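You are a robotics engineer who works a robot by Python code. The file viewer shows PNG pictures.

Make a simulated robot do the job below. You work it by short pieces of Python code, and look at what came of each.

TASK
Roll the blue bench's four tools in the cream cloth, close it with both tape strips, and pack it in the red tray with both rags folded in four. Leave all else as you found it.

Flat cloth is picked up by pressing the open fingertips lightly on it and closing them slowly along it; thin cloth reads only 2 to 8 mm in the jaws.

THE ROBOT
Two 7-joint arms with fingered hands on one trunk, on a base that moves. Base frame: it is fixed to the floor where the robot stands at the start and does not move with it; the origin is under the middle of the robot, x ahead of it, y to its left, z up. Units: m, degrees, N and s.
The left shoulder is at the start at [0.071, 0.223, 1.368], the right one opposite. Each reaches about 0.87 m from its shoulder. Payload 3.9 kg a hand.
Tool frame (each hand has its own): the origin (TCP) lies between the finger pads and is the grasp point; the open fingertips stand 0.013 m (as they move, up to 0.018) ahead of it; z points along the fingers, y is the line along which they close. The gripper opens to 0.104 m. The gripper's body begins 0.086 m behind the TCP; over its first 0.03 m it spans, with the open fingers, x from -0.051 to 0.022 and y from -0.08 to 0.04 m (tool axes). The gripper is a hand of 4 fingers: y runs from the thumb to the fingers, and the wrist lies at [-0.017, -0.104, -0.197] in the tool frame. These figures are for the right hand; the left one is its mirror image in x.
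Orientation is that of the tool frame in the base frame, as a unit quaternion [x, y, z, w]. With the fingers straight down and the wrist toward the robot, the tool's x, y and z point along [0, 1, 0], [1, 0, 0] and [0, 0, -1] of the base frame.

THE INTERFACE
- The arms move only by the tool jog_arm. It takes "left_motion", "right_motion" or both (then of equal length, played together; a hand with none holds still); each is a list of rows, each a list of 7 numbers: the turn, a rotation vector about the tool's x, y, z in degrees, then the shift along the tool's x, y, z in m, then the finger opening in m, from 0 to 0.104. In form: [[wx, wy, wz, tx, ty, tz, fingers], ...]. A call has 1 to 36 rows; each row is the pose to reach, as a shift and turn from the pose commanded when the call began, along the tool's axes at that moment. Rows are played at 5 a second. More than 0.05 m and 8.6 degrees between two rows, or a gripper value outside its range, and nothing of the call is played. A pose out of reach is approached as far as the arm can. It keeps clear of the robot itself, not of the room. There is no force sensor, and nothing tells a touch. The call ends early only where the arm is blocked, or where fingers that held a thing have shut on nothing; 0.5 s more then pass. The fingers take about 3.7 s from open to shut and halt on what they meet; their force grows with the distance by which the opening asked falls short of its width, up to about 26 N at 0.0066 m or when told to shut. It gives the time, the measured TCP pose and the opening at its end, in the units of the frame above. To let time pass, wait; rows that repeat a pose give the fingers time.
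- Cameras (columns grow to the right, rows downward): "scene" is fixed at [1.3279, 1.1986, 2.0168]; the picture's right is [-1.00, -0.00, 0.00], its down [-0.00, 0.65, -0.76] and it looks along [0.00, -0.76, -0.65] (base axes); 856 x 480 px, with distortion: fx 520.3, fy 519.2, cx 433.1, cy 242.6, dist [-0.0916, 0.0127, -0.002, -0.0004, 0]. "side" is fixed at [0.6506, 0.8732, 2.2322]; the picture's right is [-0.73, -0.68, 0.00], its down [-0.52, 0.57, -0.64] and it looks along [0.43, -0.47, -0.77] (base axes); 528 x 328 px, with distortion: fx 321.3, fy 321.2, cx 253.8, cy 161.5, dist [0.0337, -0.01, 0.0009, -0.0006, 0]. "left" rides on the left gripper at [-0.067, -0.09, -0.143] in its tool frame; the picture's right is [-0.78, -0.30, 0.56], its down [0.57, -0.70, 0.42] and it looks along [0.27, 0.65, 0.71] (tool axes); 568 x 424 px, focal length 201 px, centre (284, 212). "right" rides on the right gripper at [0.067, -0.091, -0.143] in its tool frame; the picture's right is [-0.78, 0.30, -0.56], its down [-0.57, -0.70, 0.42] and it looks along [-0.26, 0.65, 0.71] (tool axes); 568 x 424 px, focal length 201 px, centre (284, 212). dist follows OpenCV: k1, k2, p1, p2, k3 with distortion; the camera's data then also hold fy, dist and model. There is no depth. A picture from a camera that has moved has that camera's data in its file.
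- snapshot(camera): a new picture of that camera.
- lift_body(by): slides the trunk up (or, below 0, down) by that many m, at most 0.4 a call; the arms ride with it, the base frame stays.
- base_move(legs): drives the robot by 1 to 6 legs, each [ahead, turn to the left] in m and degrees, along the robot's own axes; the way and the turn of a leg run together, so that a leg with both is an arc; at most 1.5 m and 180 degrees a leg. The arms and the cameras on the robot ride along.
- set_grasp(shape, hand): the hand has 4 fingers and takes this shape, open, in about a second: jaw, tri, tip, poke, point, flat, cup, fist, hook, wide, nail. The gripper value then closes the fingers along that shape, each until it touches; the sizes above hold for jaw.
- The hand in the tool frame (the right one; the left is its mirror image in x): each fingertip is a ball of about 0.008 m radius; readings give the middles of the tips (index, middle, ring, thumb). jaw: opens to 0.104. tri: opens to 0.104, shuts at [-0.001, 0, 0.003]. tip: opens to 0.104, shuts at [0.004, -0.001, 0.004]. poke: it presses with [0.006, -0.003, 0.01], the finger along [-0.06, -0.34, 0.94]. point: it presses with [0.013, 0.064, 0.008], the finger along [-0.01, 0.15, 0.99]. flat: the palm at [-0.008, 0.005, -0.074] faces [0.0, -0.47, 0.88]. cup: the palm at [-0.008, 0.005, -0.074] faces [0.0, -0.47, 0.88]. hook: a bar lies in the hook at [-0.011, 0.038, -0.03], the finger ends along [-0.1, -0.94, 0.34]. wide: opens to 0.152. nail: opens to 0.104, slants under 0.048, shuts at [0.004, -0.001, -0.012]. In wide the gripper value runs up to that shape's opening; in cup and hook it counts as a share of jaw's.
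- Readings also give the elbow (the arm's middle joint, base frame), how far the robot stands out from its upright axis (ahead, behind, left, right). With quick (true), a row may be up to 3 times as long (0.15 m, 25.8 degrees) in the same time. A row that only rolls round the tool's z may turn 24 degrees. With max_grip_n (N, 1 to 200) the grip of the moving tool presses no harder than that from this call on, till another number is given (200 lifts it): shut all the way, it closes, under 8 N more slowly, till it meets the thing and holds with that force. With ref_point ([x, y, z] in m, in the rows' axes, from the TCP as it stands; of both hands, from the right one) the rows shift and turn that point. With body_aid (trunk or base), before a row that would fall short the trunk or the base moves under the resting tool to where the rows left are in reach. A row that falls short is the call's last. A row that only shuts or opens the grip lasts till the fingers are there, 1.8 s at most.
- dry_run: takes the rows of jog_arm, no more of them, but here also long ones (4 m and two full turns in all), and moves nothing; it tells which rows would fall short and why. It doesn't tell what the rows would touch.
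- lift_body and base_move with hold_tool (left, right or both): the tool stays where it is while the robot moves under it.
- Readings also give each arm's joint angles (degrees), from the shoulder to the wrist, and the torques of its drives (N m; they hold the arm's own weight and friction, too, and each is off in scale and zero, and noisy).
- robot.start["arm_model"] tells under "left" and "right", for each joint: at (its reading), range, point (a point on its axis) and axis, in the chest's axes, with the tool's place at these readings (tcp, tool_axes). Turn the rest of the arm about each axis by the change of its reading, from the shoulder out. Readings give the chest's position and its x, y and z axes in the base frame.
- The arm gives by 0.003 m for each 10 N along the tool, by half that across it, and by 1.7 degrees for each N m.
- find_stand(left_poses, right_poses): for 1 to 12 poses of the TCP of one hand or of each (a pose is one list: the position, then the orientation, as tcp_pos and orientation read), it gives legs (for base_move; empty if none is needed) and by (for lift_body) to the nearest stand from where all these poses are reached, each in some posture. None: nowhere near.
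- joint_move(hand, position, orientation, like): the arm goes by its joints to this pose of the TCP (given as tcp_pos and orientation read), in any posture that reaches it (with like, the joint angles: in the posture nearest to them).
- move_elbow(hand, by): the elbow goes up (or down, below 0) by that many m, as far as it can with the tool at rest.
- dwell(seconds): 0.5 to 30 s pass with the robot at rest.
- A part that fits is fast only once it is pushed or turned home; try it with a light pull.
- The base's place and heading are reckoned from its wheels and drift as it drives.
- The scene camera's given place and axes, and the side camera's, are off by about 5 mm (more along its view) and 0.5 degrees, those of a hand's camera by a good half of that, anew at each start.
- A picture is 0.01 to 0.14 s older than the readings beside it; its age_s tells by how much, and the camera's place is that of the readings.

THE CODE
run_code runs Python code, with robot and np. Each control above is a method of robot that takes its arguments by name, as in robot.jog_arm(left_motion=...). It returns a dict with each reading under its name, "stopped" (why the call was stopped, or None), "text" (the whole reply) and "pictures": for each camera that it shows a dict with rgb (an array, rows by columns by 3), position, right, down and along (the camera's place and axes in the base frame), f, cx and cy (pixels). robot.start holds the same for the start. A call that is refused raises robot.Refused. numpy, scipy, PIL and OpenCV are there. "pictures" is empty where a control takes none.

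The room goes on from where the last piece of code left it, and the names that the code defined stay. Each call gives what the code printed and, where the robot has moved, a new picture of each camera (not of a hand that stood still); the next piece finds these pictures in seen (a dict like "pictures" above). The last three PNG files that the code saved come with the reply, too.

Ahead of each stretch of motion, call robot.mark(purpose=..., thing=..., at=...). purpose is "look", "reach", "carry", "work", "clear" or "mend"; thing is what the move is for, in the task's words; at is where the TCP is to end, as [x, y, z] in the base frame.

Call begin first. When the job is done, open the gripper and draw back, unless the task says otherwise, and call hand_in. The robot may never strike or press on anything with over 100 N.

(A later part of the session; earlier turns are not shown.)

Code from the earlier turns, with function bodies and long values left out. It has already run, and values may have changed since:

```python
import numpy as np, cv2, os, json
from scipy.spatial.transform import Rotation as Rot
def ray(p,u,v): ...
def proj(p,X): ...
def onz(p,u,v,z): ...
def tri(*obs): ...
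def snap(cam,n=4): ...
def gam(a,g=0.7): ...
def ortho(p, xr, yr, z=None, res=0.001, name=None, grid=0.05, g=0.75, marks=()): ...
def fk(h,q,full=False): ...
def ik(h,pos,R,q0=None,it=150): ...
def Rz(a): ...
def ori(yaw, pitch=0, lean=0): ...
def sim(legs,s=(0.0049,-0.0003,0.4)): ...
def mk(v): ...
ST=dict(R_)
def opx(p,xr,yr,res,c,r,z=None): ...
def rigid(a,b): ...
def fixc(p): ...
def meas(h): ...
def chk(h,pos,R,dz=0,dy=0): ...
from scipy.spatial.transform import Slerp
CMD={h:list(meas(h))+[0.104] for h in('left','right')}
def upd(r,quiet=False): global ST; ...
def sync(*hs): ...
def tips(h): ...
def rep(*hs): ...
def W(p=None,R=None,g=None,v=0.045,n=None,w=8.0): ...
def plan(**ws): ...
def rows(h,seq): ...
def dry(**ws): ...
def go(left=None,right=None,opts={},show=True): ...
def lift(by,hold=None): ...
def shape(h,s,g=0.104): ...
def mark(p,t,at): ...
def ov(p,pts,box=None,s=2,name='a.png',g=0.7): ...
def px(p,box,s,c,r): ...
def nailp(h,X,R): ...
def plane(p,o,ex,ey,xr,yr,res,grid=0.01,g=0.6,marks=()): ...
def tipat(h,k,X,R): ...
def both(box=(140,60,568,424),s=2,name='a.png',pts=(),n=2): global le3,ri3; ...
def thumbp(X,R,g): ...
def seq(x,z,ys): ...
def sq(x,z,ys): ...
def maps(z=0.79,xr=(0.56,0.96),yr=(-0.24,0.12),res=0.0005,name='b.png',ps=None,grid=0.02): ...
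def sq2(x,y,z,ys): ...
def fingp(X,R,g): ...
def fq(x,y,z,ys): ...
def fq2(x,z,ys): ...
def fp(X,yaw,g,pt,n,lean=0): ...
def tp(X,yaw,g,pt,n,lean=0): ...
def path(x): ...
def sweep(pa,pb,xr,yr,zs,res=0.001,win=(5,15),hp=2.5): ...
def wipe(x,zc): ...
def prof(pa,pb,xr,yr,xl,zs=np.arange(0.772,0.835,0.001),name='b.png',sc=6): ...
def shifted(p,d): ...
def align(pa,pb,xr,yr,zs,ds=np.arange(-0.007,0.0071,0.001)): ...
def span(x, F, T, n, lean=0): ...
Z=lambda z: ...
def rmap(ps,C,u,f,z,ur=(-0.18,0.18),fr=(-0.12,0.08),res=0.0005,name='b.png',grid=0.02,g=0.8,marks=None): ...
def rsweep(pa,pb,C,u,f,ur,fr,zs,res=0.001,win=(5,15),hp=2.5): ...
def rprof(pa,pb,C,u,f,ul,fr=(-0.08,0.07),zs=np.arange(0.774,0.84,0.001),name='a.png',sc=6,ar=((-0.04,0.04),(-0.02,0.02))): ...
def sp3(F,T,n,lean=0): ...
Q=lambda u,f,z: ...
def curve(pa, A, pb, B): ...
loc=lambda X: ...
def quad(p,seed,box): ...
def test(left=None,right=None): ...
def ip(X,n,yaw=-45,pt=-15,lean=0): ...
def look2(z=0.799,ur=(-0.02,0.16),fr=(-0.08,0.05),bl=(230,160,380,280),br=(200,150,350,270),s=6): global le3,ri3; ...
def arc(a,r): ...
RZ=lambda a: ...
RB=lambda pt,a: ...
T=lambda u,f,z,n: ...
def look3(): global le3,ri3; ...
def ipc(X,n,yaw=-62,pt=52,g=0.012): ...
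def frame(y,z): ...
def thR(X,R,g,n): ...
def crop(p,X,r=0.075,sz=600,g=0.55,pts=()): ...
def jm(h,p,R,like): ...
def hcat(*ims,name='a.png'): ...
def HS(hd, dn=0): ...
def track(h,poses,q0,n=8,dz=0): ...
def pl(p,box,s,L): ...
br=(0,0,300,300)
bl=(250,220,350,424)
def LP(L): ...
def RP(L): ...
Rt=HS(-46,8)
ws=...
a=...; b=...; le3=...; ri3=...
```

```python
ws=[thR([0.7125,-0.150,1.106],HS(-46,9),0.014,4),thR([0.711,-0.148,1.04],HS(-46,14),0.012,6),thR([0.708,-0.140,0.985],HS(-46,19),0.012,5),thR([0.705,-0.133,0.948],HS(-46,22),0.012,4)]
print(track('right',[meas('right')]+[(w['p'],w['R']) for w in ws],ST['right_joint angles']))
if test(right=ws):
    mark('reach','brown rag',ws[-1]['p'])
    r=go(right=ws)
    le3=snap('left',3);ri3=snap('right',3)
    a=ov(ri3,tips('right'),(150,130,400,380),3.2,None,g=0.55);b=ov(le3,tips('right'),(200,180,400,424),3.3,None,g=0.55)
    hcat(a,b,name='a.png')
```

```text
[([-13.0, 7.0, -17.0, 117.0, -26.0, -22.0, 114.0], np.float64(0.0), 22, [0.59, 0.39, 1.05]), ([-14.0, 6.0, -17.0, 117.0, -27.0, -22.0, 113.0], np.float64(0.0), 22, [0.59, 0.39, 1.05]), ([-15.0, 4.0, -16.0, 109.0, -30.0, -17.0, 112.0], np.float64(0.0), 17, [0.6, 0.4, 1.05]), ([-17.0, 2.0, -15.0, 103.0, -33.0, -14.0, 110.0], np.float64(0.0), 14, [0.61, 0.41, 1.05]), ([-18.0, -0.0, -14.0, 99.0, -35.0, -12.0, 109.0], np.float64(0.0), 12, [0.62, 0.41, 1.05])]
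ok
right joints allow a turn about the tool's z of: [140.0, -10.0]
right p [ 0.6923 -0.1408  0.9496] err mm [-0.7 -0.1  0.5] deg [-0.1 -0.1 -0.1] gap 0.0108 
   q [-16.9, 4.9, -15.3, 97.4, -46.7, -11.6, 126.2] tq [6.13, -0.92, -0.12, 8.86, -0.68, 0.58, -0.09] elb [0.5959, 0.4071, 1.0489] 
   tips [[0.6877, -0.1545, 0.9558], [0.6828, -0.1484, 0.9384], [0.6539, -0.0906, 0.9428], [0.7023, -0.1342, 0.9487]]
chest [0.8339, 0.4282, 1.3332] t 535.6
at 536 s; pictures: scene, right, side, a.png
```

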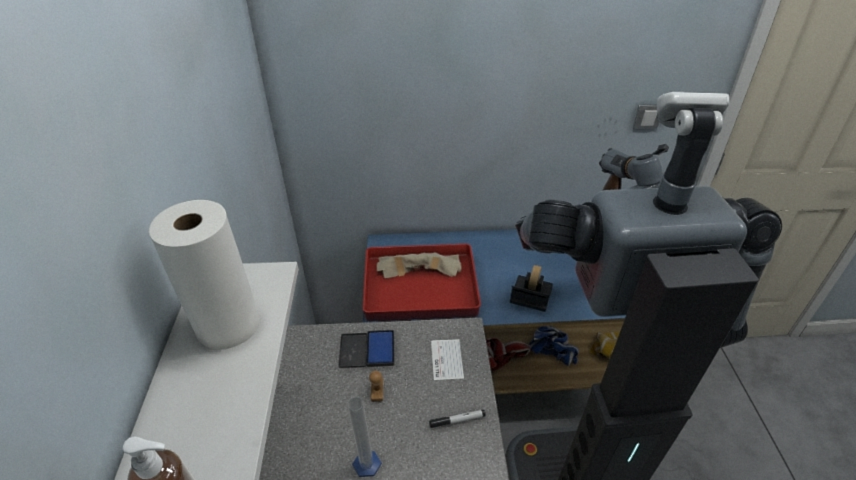

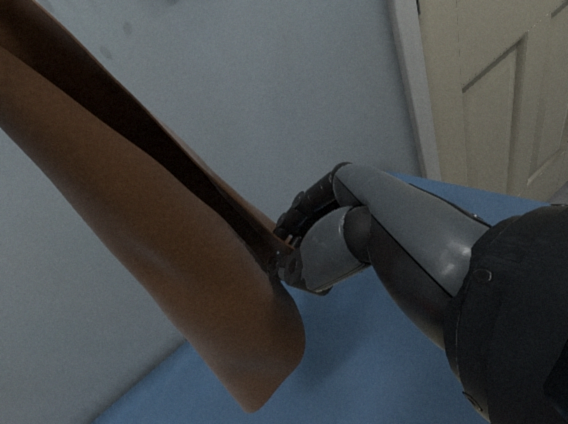

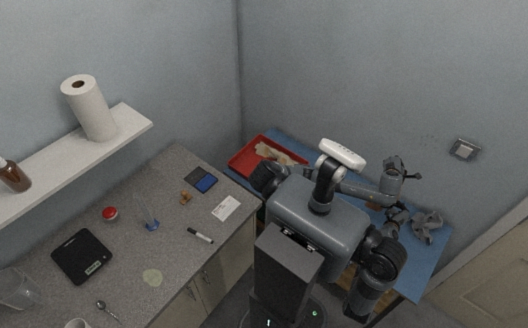

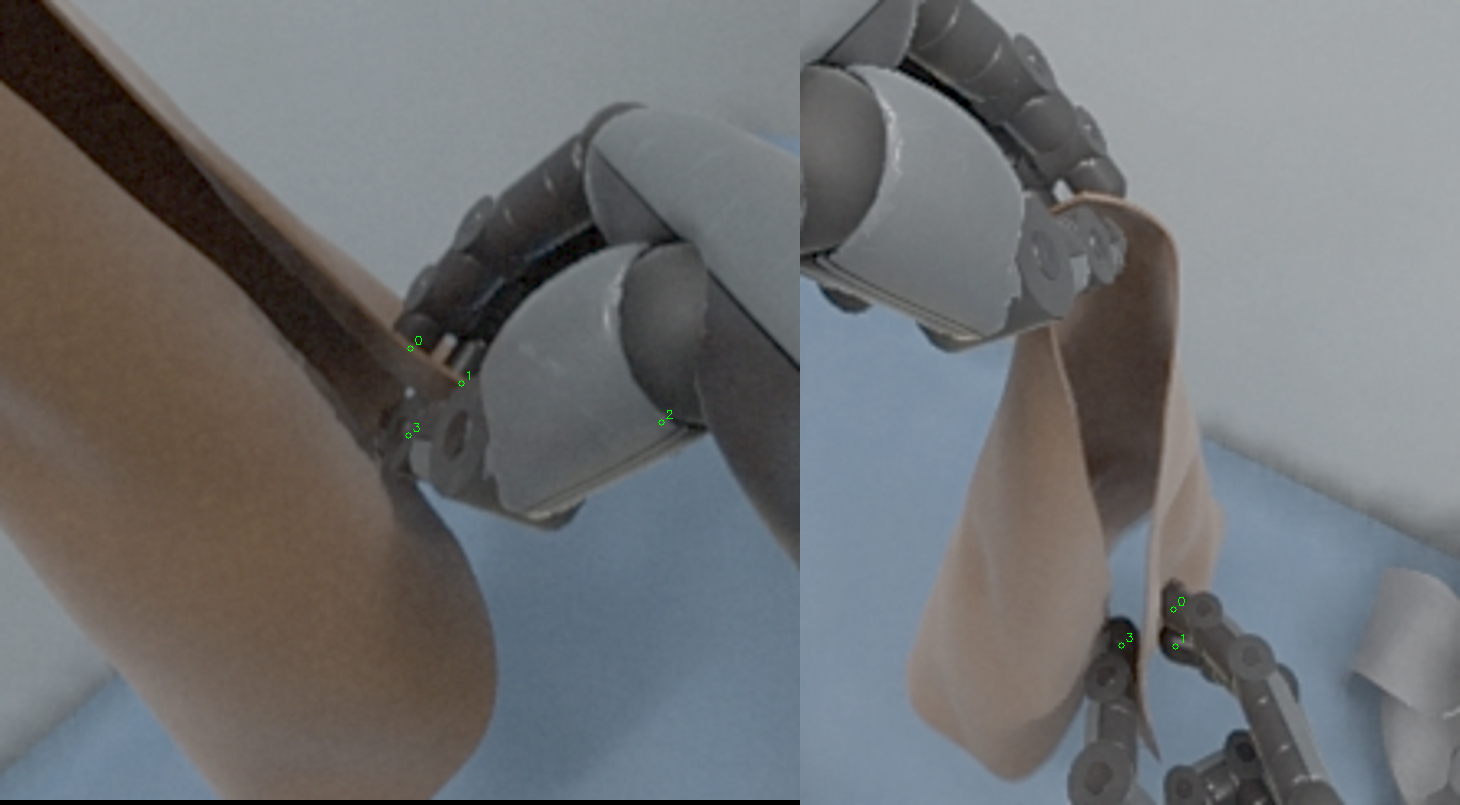

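```python
bl=(200,180,400,424)
for c,r in[(1160,758),(1146,715),(1143,680),(1147,620),(1152,540)]:
    print([onz(*px(le3,bl,3.3,c-800,r),z).round(3).tolist() for z in (1.0,0.97,0.95,0.93)])
le3=snap('left',6)
hcat(ov(le3,tips('right'),(270,330,350,424),9,None,g=0.55),name='a.png')
```

```text
[[0.673, -0.1, 1.0], [0.674, -0.106, 0.97], [0.674, -0.11, 0.95], [0.674, -0.115, 0.93]]
[[0.681, -0.107, 1.0], [0.683, -0.114, 0.97], [0.684, -0.119, 0.95], [0.685, -0.124, 0.93]]
[[0.686, -0.115, 1.0], [0.688, -0.123, 0.97], [0.689, -0.128, 0.95], [0.691, -0.133, 0.93]]
[[0.692, -0.132, 1.0], [0.695, -0.141, 0.97], [0.696, -0.147, 0.95], [0.698, -0.153, 0.93]]
[[0.701, -0.157, 1.0], [0.705, -0.169, 0.97], [0.707, -0.177, 0.95], [0.71, -0.185, 0.93]]
at 536 s; pictures: a.png
```

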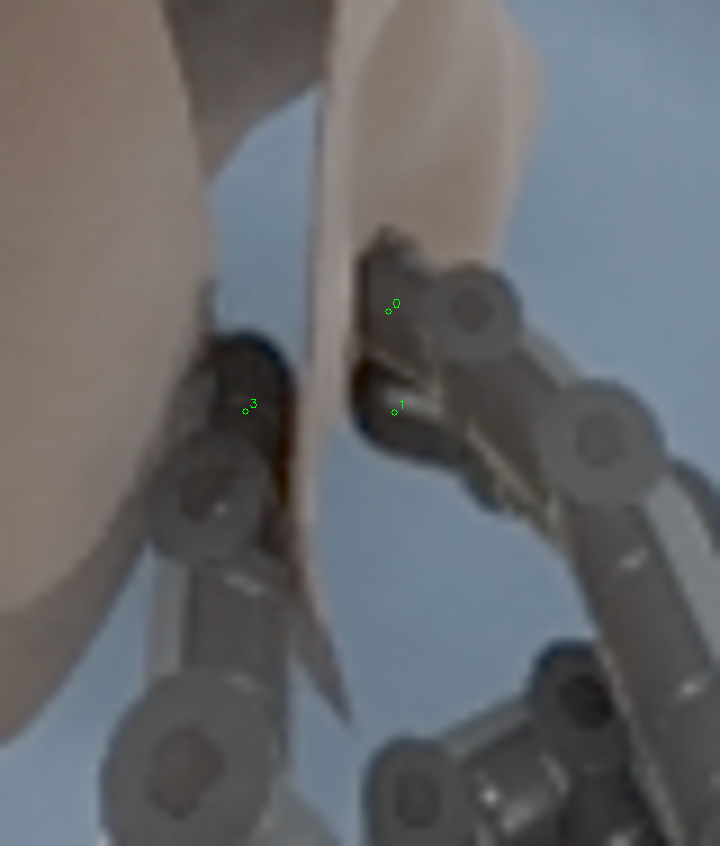

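```python
p0=CMD['right'][0].copy();p1=p0+[-0.002,0.005,-0.006]
mark('reach','brown rag',p1)
r=go(right=[W(p1,None,0.012,n=2),W(p1,None,0.0,n=1),W(n=2)],opts=dict(max_grip_n=20))
le3=snap('left',3);ri3=snap('right',3)
a=ov(ri3,tips('right'),(150,130,400,380),3.2,None,g=0.55);b=ov(le3,tips('right'),(250,300,370,424),6.5,None,g=0.55)
hcat(a,b,name='a.png')
```

```text
right joints allow a turn about the tool's z of: [140.0, -10.0]
right p [ 0.6906 -0.1356  0.9445] err mm [-0.4  0.1  1.4] deg [-0.1 -0.  -0. ] gap 0.0029 
   q [-17.9, 3.8, -14.5, 97.0, -47.5, -10.0, 125.8] tq [5.52, -0.12, 0.13, 8.46, -0.73, 0.65, -0.08] elb [0.6022, 0.4121, 1.05] 
   tips [[0.6882, -0.1459, 0.9509], [0.6846, -0.1382, 0.933], [0.6467, -0.0813, 0.9405], [0.6946, -0.1334, 0.9442]]
chest [0.8338, 0.4282, 1.3331] t 538.3
at 539 s; pictures: scene, right, side, a.png
```

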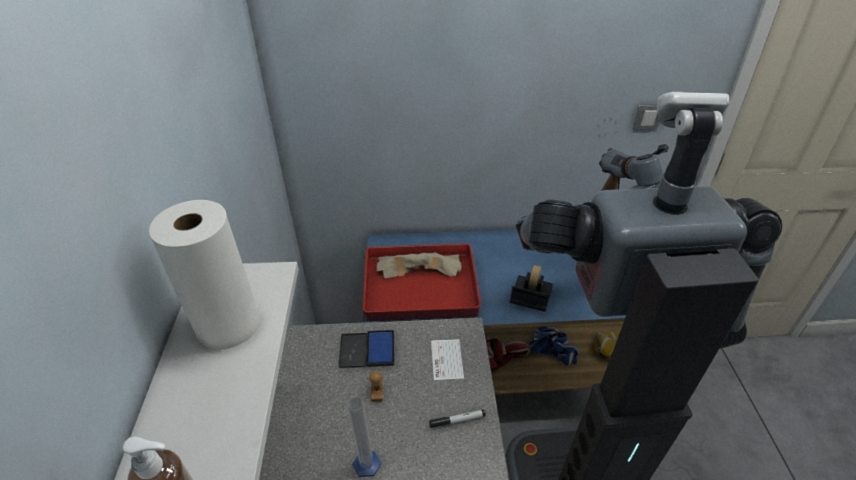

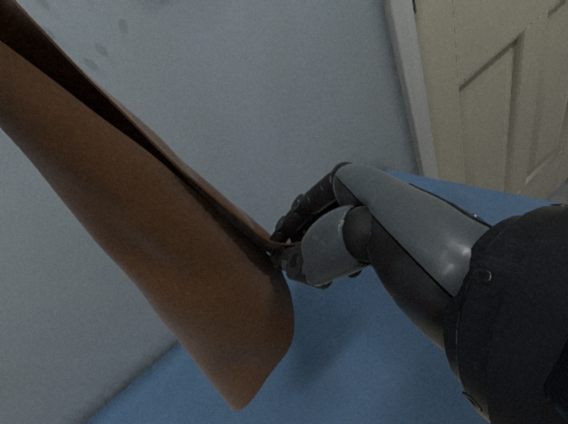

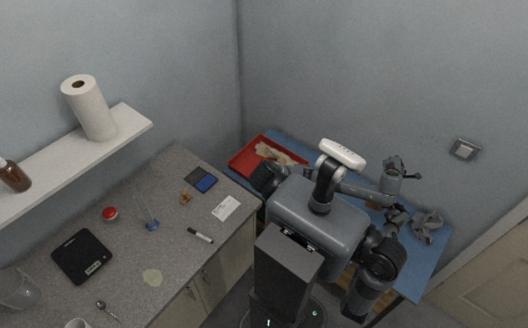

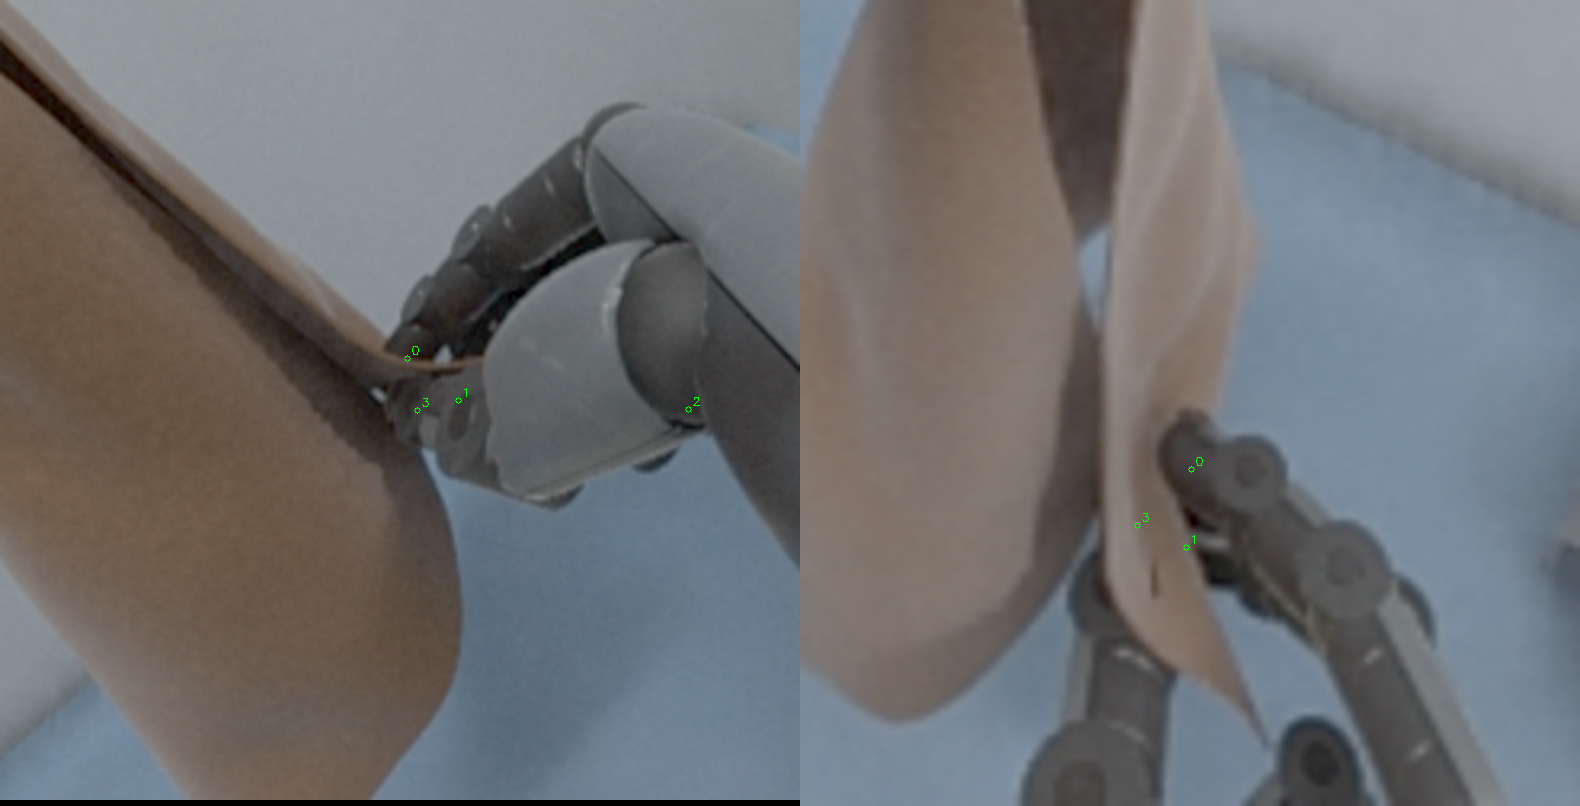

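```python
pl0,Rl0=CMD['left'][0].copy(),CMD['left'][1].copy();pr0,Rr0=CMD['right'][0].copy(),CMD['right'][1].copy()
RL1=ori(-100,10,-38);RR1=ori(-85,15,20)
def slerp(Ra,Rb,s): return Slerp([0,1],Rot.from_matrix([Ra,Rb]))(s).as_matrix()
pl1=np.array([0.775,-0.06,1.07]);pr1=np.array([0.560,-0.065,1.07])
wl=[];wr=[]
d0=pr0-pl0;d1=pr1-pl1
for s in np.linspace(0,1,7)[1:]:
    pl_=pl0+(pl1-pl0)*s
    d=d0*(1-s)+d1*s;d=d/np.linalg.norm(d)*(0.22-0.005*s-0.015*np.sin(np.pi*s))
    wl.append(W(pl_,slerp(Rl0,RL1,s),None,n=3));wr.append(W(pl_+d,slerp(Rr0,RR1,s),None,n=3))
for h,ws in(('left',wl),('right',wr)):
    for t in track(h,[meas(h)]+[(w['p'],w['R']) for w in ws],ST[h+'_joint angles']): print(t)
test(left=wl,right=wr)
print(robot.start['arm_model']['right'])
```

```text
([49.0, 4.0, -62.0, 96.0, -16.0, -101.0, 122.0], np.float64(0.0), 101, [1.03, 0.14, 1.15])
([44.0, 10.0, -62.0, 104.0, -14.0, -95.0, 118.0], np.float64(0.0), 95, [1.07, 0.15, 1.14])
([41.0, 17.0, -63.0, 111.0, -12.0, -87.0, 115.0], np.float64(0.0), 87, [1.1, 0.16, 1.13])
([37.0, 23.0, -63.0, 116.0, -8.0, -79.0, 111.0], np.float64(0.0), 79, [1.14, 0.17, 1.13])
([35.0, 30.0, -63.0, 120.0, -4.0, -69.0, 106.0], np.float64(0.0), 69, [1.17, 0.19, 1.13])
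([33.0, 36.0, -63.0, 123.0, 1.0, -60.0, 101.0], np.float64(0.0), 60, [1.2, 0.2, 1.14])
([32.0, 42.0, -63.0, 124.0, 8.0, -50.0, 95.0], np.float64(0.0), 50, [1.23, 0.21, 1.15])
([-18.0, 4.0, -15.0, 97.0, -47.0, -10.0, 126.0], np.float64(0.0), 10, [0.6, 0.41, 1.05])
([-18.0, 21.0, -19.0, 102.0, -40.0, -14.0, 125.0], np.float64(0.0), 11, [0.52, 0.41, 1.07])
([-18.0, 38.0, -22.0, 107.0, -32.0, -16.0, 124.0], np.float64(0.0), 14, [0.44, 0.4, 1.1])
([-18.0, 55.0, -22.0, 113.0, -26.0, -16.0, 124.0], np.float64(0.0), 16, [0.38, 0.39, 1.16])
([-20.0, 72.0, -20.0, 118.0, -20.0, -15.0, 123.0], np.float64(0.0), 15, [0.34, 0.38, 1.24])
([-26.0, 87.0, -14.0, 123.0, -17.0, -13.0, 124.0], np.float64(0.0), 13, [0.33, 0.36, 1.31])
([-40.0, 99.0, 2.0, 126.0, -14.0, -12.0, 123.0], np.float64(0.0), 12, [0.33, 0.35, 1.37])
ok
{'at': [-13.82, 21.14, -11.9, 127.27, 7.12, -73.16, 18.96], 'range': [[-66.0, 170.0], [-23.0, 147.0], [-147.0, 147.0], [2.0, 144.0], [-164.0, 164.0], [-115.0, 115.0], [-172.0, 172.0]], 'point': [[0.0698, -0.1535, 0.0001], [0.0649, -0.2228, 0.0007], [0.0443, -0.2534, -0.0779], [0.0242, -0.321, -0.2699], [0.1336, -0.2931, -0.2628], [0.3578, -0.2792, -0.1789], [0.3907, -0.2789, -0.2229]], 'axis': [[0.0, -0.9553, 0.2956], [-0.9711, 0.0706, 0.2281], [-0.2383, -0.3522, -0.9051], [0.2164, -0.9278, 0.304], [0.8977, 0.3115, 0.3115], [0.2623, -0.9461, 0.19], [0.5988, 0.0051, -0.8009]], 'slides': [False, False, False, False, False, False, False], 'tcp': [0.4615, -0.2612, -0.3757], 'tool_axes': [[-0.0022, 1.0, 0.0048], [1.0, 0.0022, -0.0038], [-0.0038, 0.0048, -1.0]]}
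at 539 s; pictures: scene, side
```

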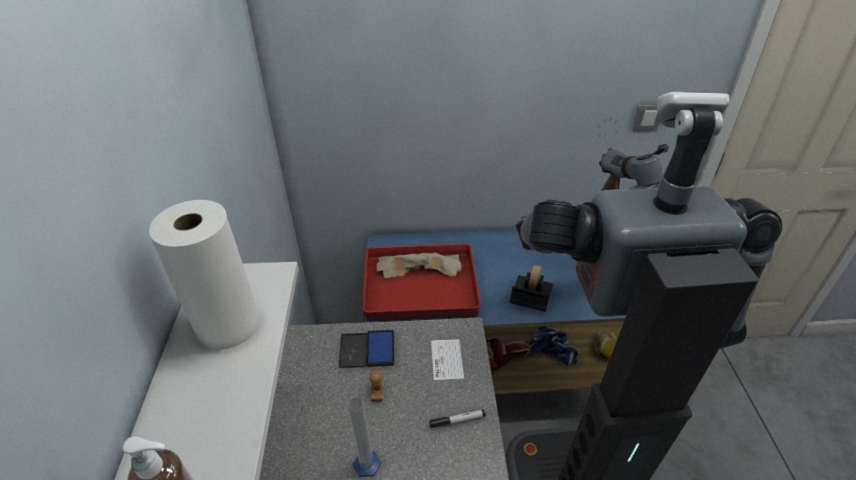

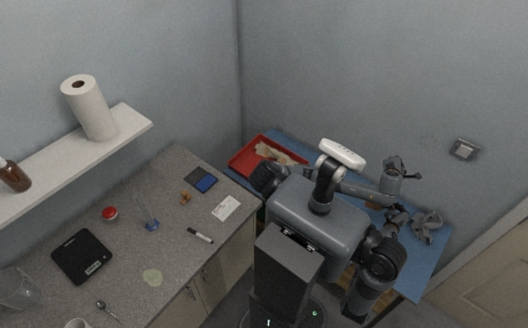

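```python
RR1=ori(-88,5,15)
wl=[];wr=[]
for s in np.linspace(0,1,7)[1:]:
    pl_=pl0+(pl1-pl0)*s
    d=d0*(1-s)+d1*s;d=d/np.linalg.norm(d)*(0.22-0.005*s-0.015*np.sin(np.pi*s))
    wl.append(W(pl_,slerp(Rl0,RL1,s),None,n=3));wr.append(W(pl_+d,slerp(Rr0,RR1,s),None,n=3))
if test(left=wl,right=wr):
    mark('work','brown rag',wr[-1]['p'])
    r=go(left=wl,right=wr)
    both((0,0,568,424),1.45,'a.png',n=3)
```

```text
ok
left joints allow a turn about the tool's z of: [360.0, -100.0]|right joints allow a turn about the tool's z of: [120.0, -10.0]
left p [ 0.7742 -0.0608  1.0708] err mm [-0.8 -0.8  0.8] deg [-0.2  0.2  0.2] gap 0.0036 
   q [32.1, 41.9, -63.0, 123.8, 7.3, -49.6, 95.5] tq [10.38, 0.33, 7.01, 5.48, -1.23, 0.56, 0.07] elb [1.226, 0.2101, 1.151] 
   tips [[0.7646, -0.0706, 1.0739], [0.7805, -0.0704, 1.0634], [0.8382, -0.0549, 1.101], [0.774, -0.0554, 1.0694]]
right p [ 0.5588 -0.0646  1.071 ] err mm [-1.3  0.4  1. ] deg [-0.3  0.  -0.1] gap 0.0018 
   q [-10.1, 115.4, -26.6, 131.4, 10.5, -14.8, 112.4] tq [7.51, 8.84, 6.9, -0.85, -0.36, 0.03, 0.0] elb [0.3478, 0.3071, 1.4411] 
   tips [[0.5675, -0.0734, 1.0711], [0.5483, -0.0712, 1.0665], [0.5125, -0.0561, 1.1246], [0.5588, -0.0629, 1.0691]]
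chest [0.8335, 0.4281, 1.3337] t 543.1
at 544 s; pictures: scene, right, left, side, a.png
```

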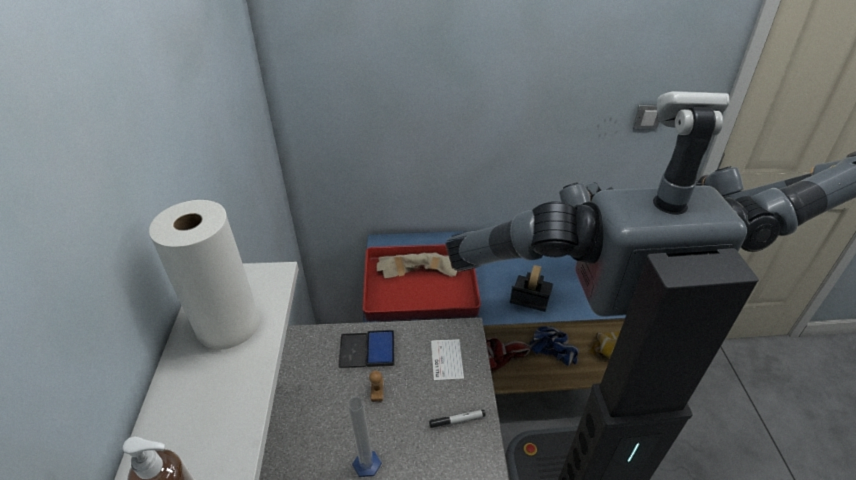

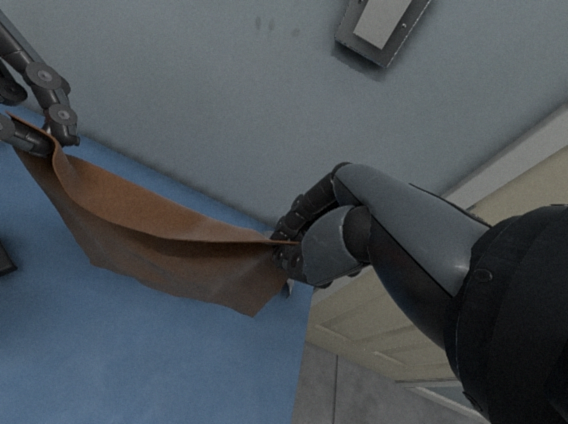

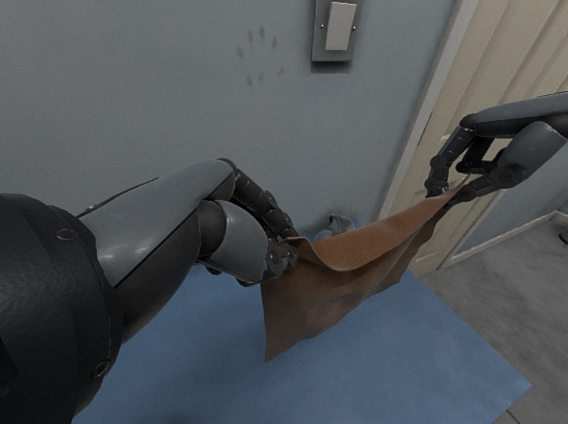

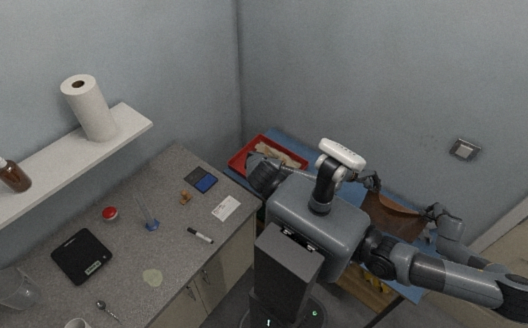

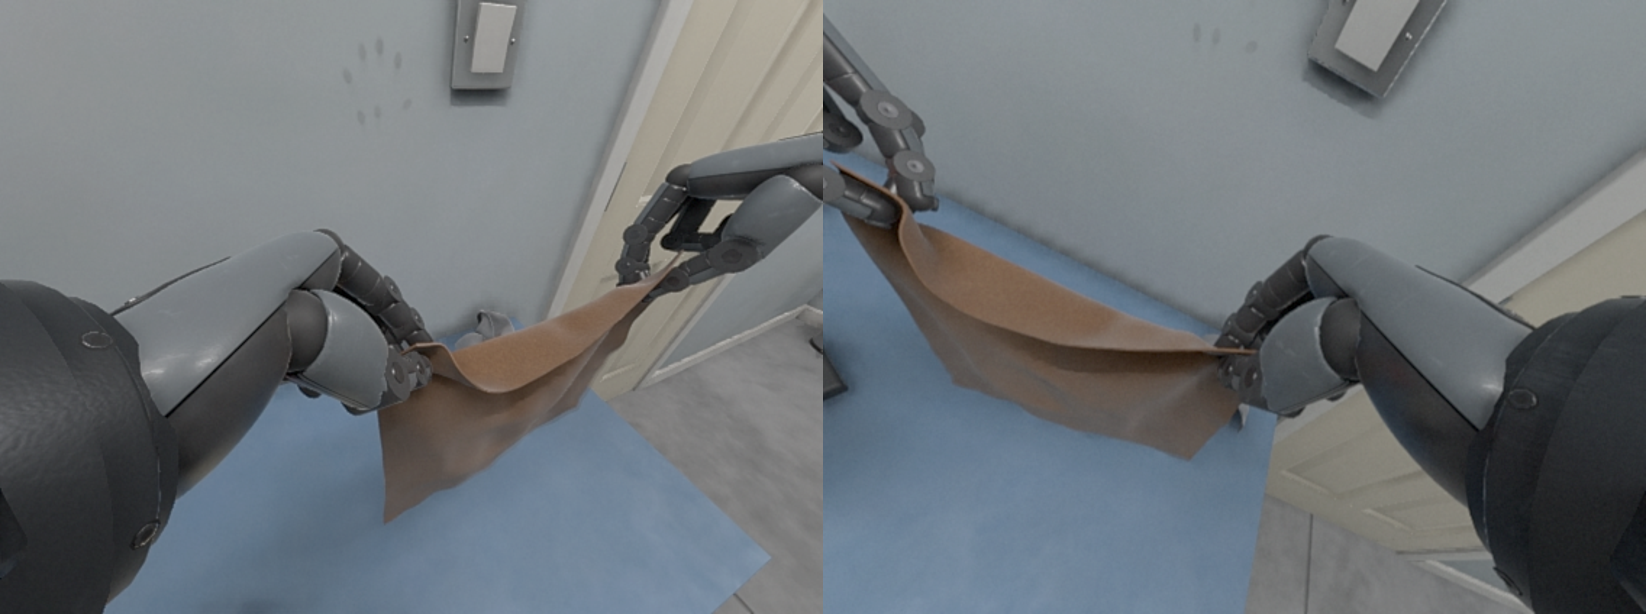

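```python
B=(0,0,568,424);s=1.45
L=lambda c,r:px(le3,B,s,c,r);Rr=lambda c,r:px(ri3,B,s,c-823,r)
print('c1',tri(L(385,522),Rr(956,384)));print('c3',tri(L(579,406),Rr(1190,460)))
A=[Rr(*p)[1:] for p in[(905,215),(912,255),(950,310),(1020,335),(1100,348),(1170,350),(1230,352)]]
Bq=np.array([L(*p)[1:] for p in[(420,344),(447,350),(460,372),(490,392),(540,375),(580,350),(620,315),(660,280),(690,245)]])
for o in curve(ri3,A,le3,Bq):print(o)
sd=snap('side',6);hcat(crop(sd,[0.67,-0.06,0.95],0.2,700)[0],name='a.png')
```

```text
c1 (array([ 0.8061, -0.0563,  0.8216]), [0.0024, 0.0024])
c3 (array([ 0.5332, -0.0721,  0.8718]), [0.0035, 0.0035])
(array([ 0.7527, -0.0546,  1.0775]), 0.0001)
(array([ 0.6908, -0.0162,  1.114 ]), 0.0001)
(array([ 0.7024, -0.0275,  1.0651]), 0.0027)
(array([ 0.6817, -0.0419,  1.0396]), 0.0021)
(array([ 0.6698, -0.1082,  0.9364]), 0.0)
(array([ 0.5967, -0.056 ,  1.0703]), 0.0001)
(array([ 0.5658, -0.0607,  1.0879]), 0.0003)
at 544 s; pictures: a.png
```

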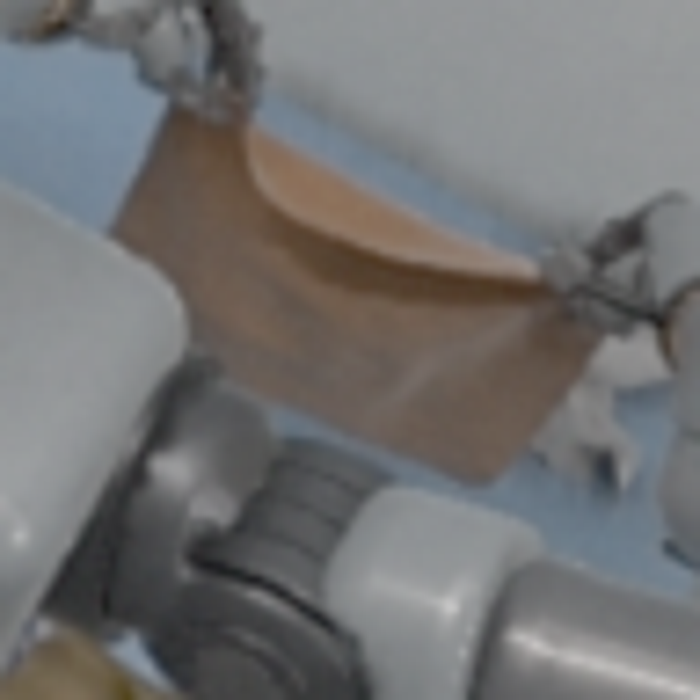

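```python
le3=snap('left',6);ri3=snap('right',6)
bl=(250,170,490,380);br=(0,100,320,330)
hcat(ov(le3,(),bl,3.6,None,g=0.6),ov(ri3,(),br,3,None,g=0.6),name='a.png')
```

```text
at 544 s; pictures: a.png
```

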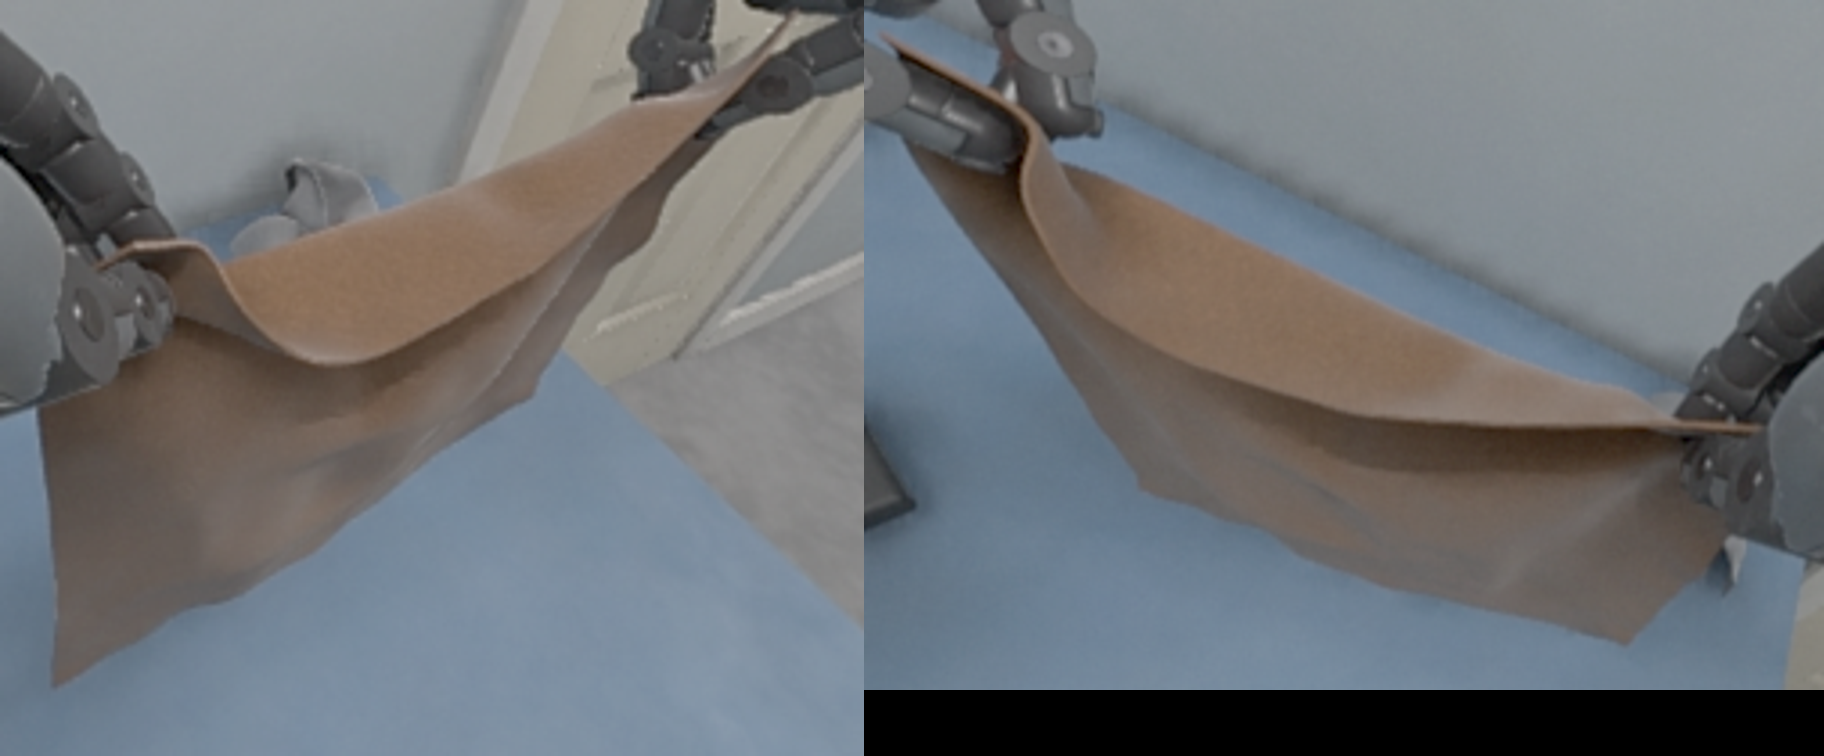

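```python
L=lambda c,r:px(le3,bl,3.6,c,r);Rr=lambda c,r:px(ri3,br,3,c-864,r)
print('c1',tri(L(54,688),Rr(1141,488)));print('c3',tri(L(535,398),Rr(1630,645)))
print('c2',tri(L(95,268),Rr(882,38)))
o,d=ray(*L(795,12));print([(o+d*(y-o[1])/d[1]).round(3) for y in(-0.06,-0.065,-0.07)])
A=[Rr(*p)[1:] for p in[(1030,125),(1022,190),(1085,300),(1200,365),(1350,410),(1500,424),(1680,428),(1755,430)]]
Bq=np.array([L(*p)[1:] for p in[(135,245),(195,247),(230,290),(270,340),(330,363),(400,345),(470,308),(540,268),(600,220),(680,150),(740,80),(795,12)]])
for o in curve(ri3,A,le3,Bq):print(o)
```

```text
c1 (array([ 0.8074, -0.0572,  0.8231]), [0.0004, 0.0004])
c3 (array([ 0.5305, -0.0761,  0.8668]), [0.0014, 0.0014])
c2 (array([ 0.7842, -0.0548,  1.0908]), [0.0005, 0.0005])
[array([ 0.564, -0.06 ,  1.111]), array([ 0.552, -0.065,  1.107]), array([ 0.54 , -0.07 ,  1.102])]
(array([ 0.7554, -0.0573,  1.0809]), 0.0001)
(array([ 0.6844, -0.0123,  1.1285]), 0.0001)
(array([ 0.7226, -0.0324,  1.0586]), 0.0)
(array([ 0.7003, -0.0383,  1.0425]), 0.0013)
(array([ 0.6647, -0.0491,  1.0312]), 0.0)
(array([ 0.6172, -0.0488,  1.0633]), 0.0002)
(array([ 0.5721, -0.0597,  1.084 ]), 0.0)
(array([ 0.5531, -0.0665,  1.0888]), 0.0002)
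at 544 s; pictures: none, as the robot has not moved
```

```python
def layA(y0,xl=0.780,xr=0.542,Ll=0.252,Lr=0.236,zt=0.781):
    wl=[];wr=[]
    for s,h,pit,n in[(0.0,0.014,5,5),(0.02,-0.006,0,2),(0.05,-0.034,-5,3),(0.095,-0.082,-5,4),(0.14,-0.128,3,4)]:
        wl.append(W([xl,y0-s,zt+Ll+h],ori(-100,pit+5,-36),None,n=n));wr.append(W([xr,y0-s,zt+Lr+h],ori(-88,pit,12),None,n=n))
    return wl,wr
def layB(y0,yf,xl=0.780,xr=0.542):
    wl=[];wr=[]
    for t,zl,zr,n in[(0.3,0.895,0.882,4),(0.6,0.862,0.854,4),(0.85,0.825,0.822,4),(1,0.803,0.801,3)]:
        wl.append(W([xl,yf+(y0-0.022-yf)*t,zl],ori(-100-15*t,8+20*t,-36+10*t),None,n=n));wr.append(W([xr,yf+(y0-0.033-yf)*t,zr],ori(-88+3*t,3+20*t,12-5*t),None,n=n))
    return wl,wr
for y0 in(0.02,0.0):
    a=layA(y0);b=layB(y0,y0-0.14)
    print(y0,test(left=a[0]+b[0],right=a[1]+b[1]))
```

```text
ok
0.02 True
ok
0.0 True
at 544 s; pictures: scene, side
```

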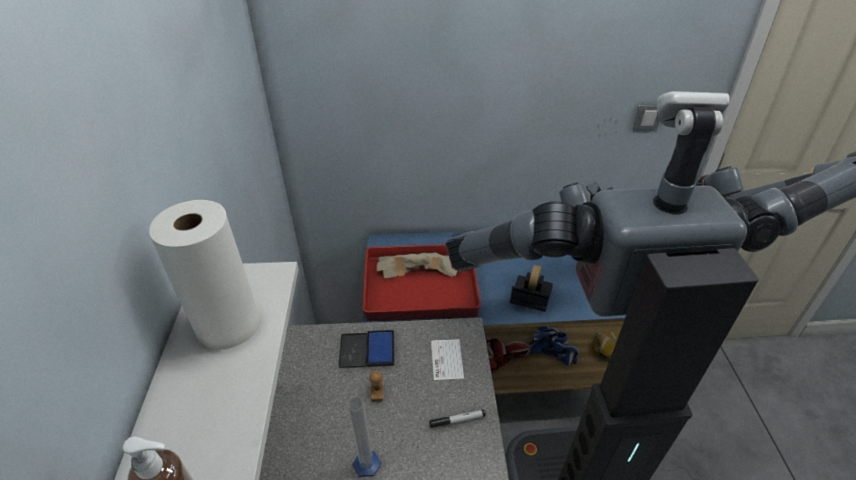

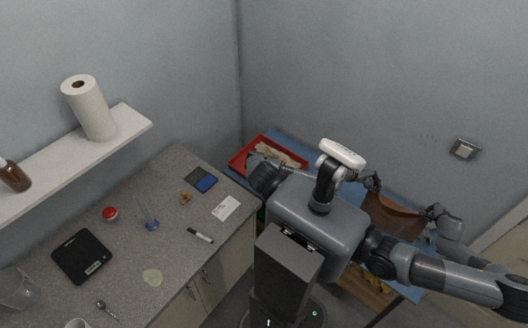

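```python
a=layA(0.025)
mark('work','brown rag',a[1][0]['p'])
r=go(left=a[0][:1],right=a[1][:1])
le3=snap('left',4);ri3=snap('right',4)
bl=(230,170,490,400);br=(0,80,320,350)
hcat(ov(le3,(),bl,3.4,None,g=0.6),ov(ri3,(),br,2.9,None,g=0.6),name='a.png')
```

```text
left joints allow a turn about the tool's z of: [350.0, -70.0]|right joints allow a turn about the tool's z of: [20.0, 0.0]
left p [0.7786 0.0256 1.0468] err mm [-1.4  0.6 -0.2] deg [-0.5  0.3 -0.1] gap 0.0022 
   q [21.7, 44.2, -69.4, 133.3, -8.1, -54.3, 98.4] tq [7.99, 1.82, 6.15, 6.27, -1.21, 0.26, -0.09] elb [1.2401, 0.2609, 1.13] 
   tips [[0.7689, 0.0159, 1.0497], [0.786, 0.0172, 1.0399], [0.8415, 0.0316, 1.0791], [0.7775, 0.0297, 1.0457]]
right p [0.5427 0.027  1.031 ] err mm [0.7 2.  0. ] deg [-0.3 -0.2 -0.2] gap 0.0018 
   q [19.5, 122.8, -71.8, 135.2, -45.4, -14.3, 157.3] tq [4.66, 11.37, 4.55, -1.53, 0.33, -0.81, -0.16] elb [0.3569, 0.336, 1.4669] 
   tips [[0.5513, 0.0181, 1.0307], [0.532, 0.0204, 1.027], [0.499, 0.0356, 1.0867], [0.5426, 0.0287, 1.0291]]
chest [0.8341, 0.4287, 1.3334] t 545.9
at 547 s; pictures: scene, right, left, side, a.png
```

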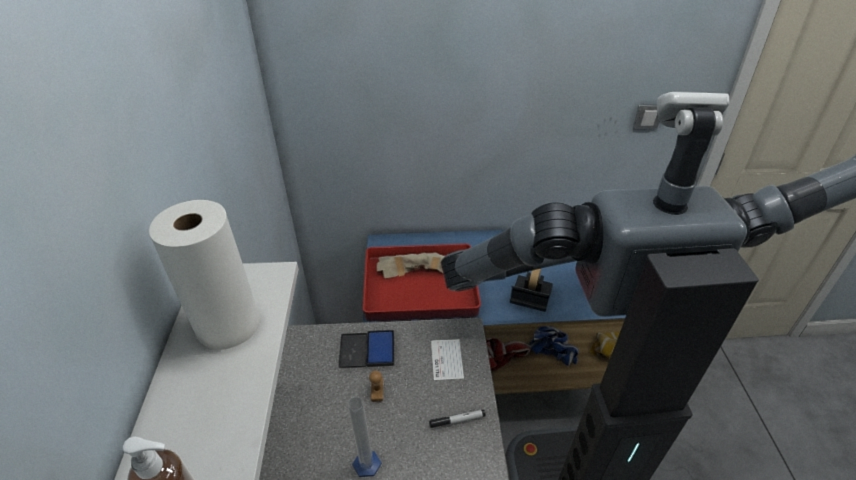

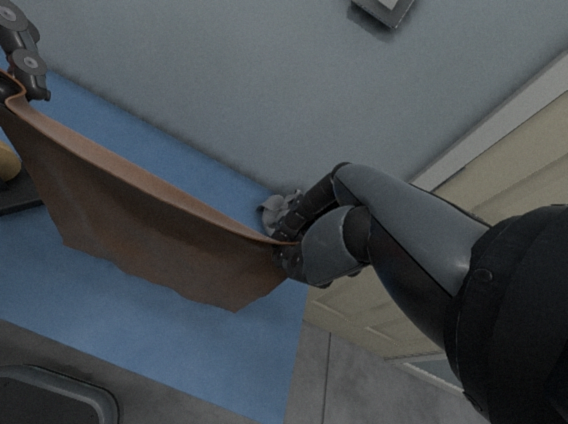

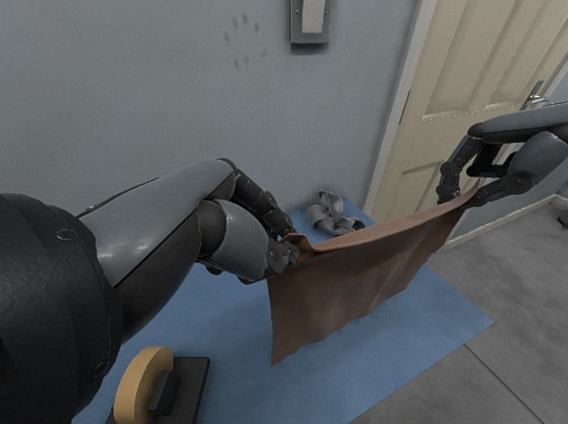

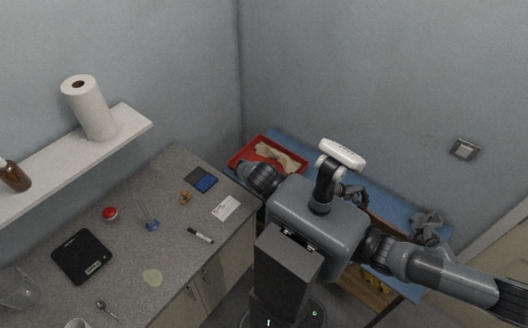

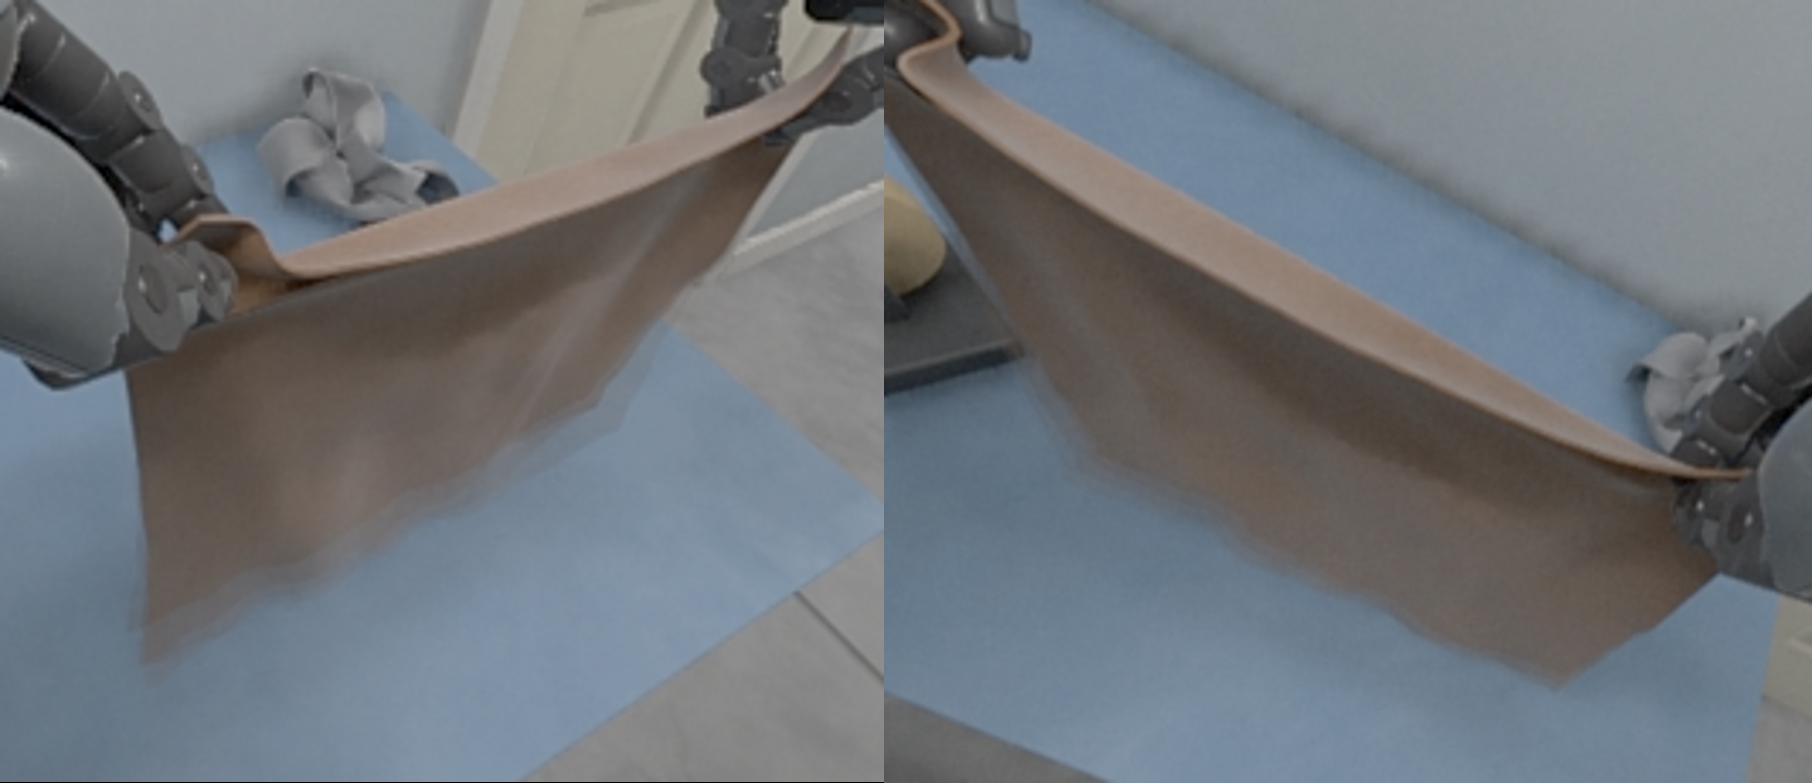

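```python
le3=snap('left',3);ri3=snap('right',3)
hcat(ov(le3,(),bl,3.4,None,g=0.6),ov(ri3,(),br,2.9,None,g=0.6),name='a.png')
b=layB(0.025,0.025-0.14)
print(test(left=a[0][1:]+b[0],right=a[1][1:]+b[1]))
```

```text
ok
True
at 550 s; pictures: scene, side, a.png
```

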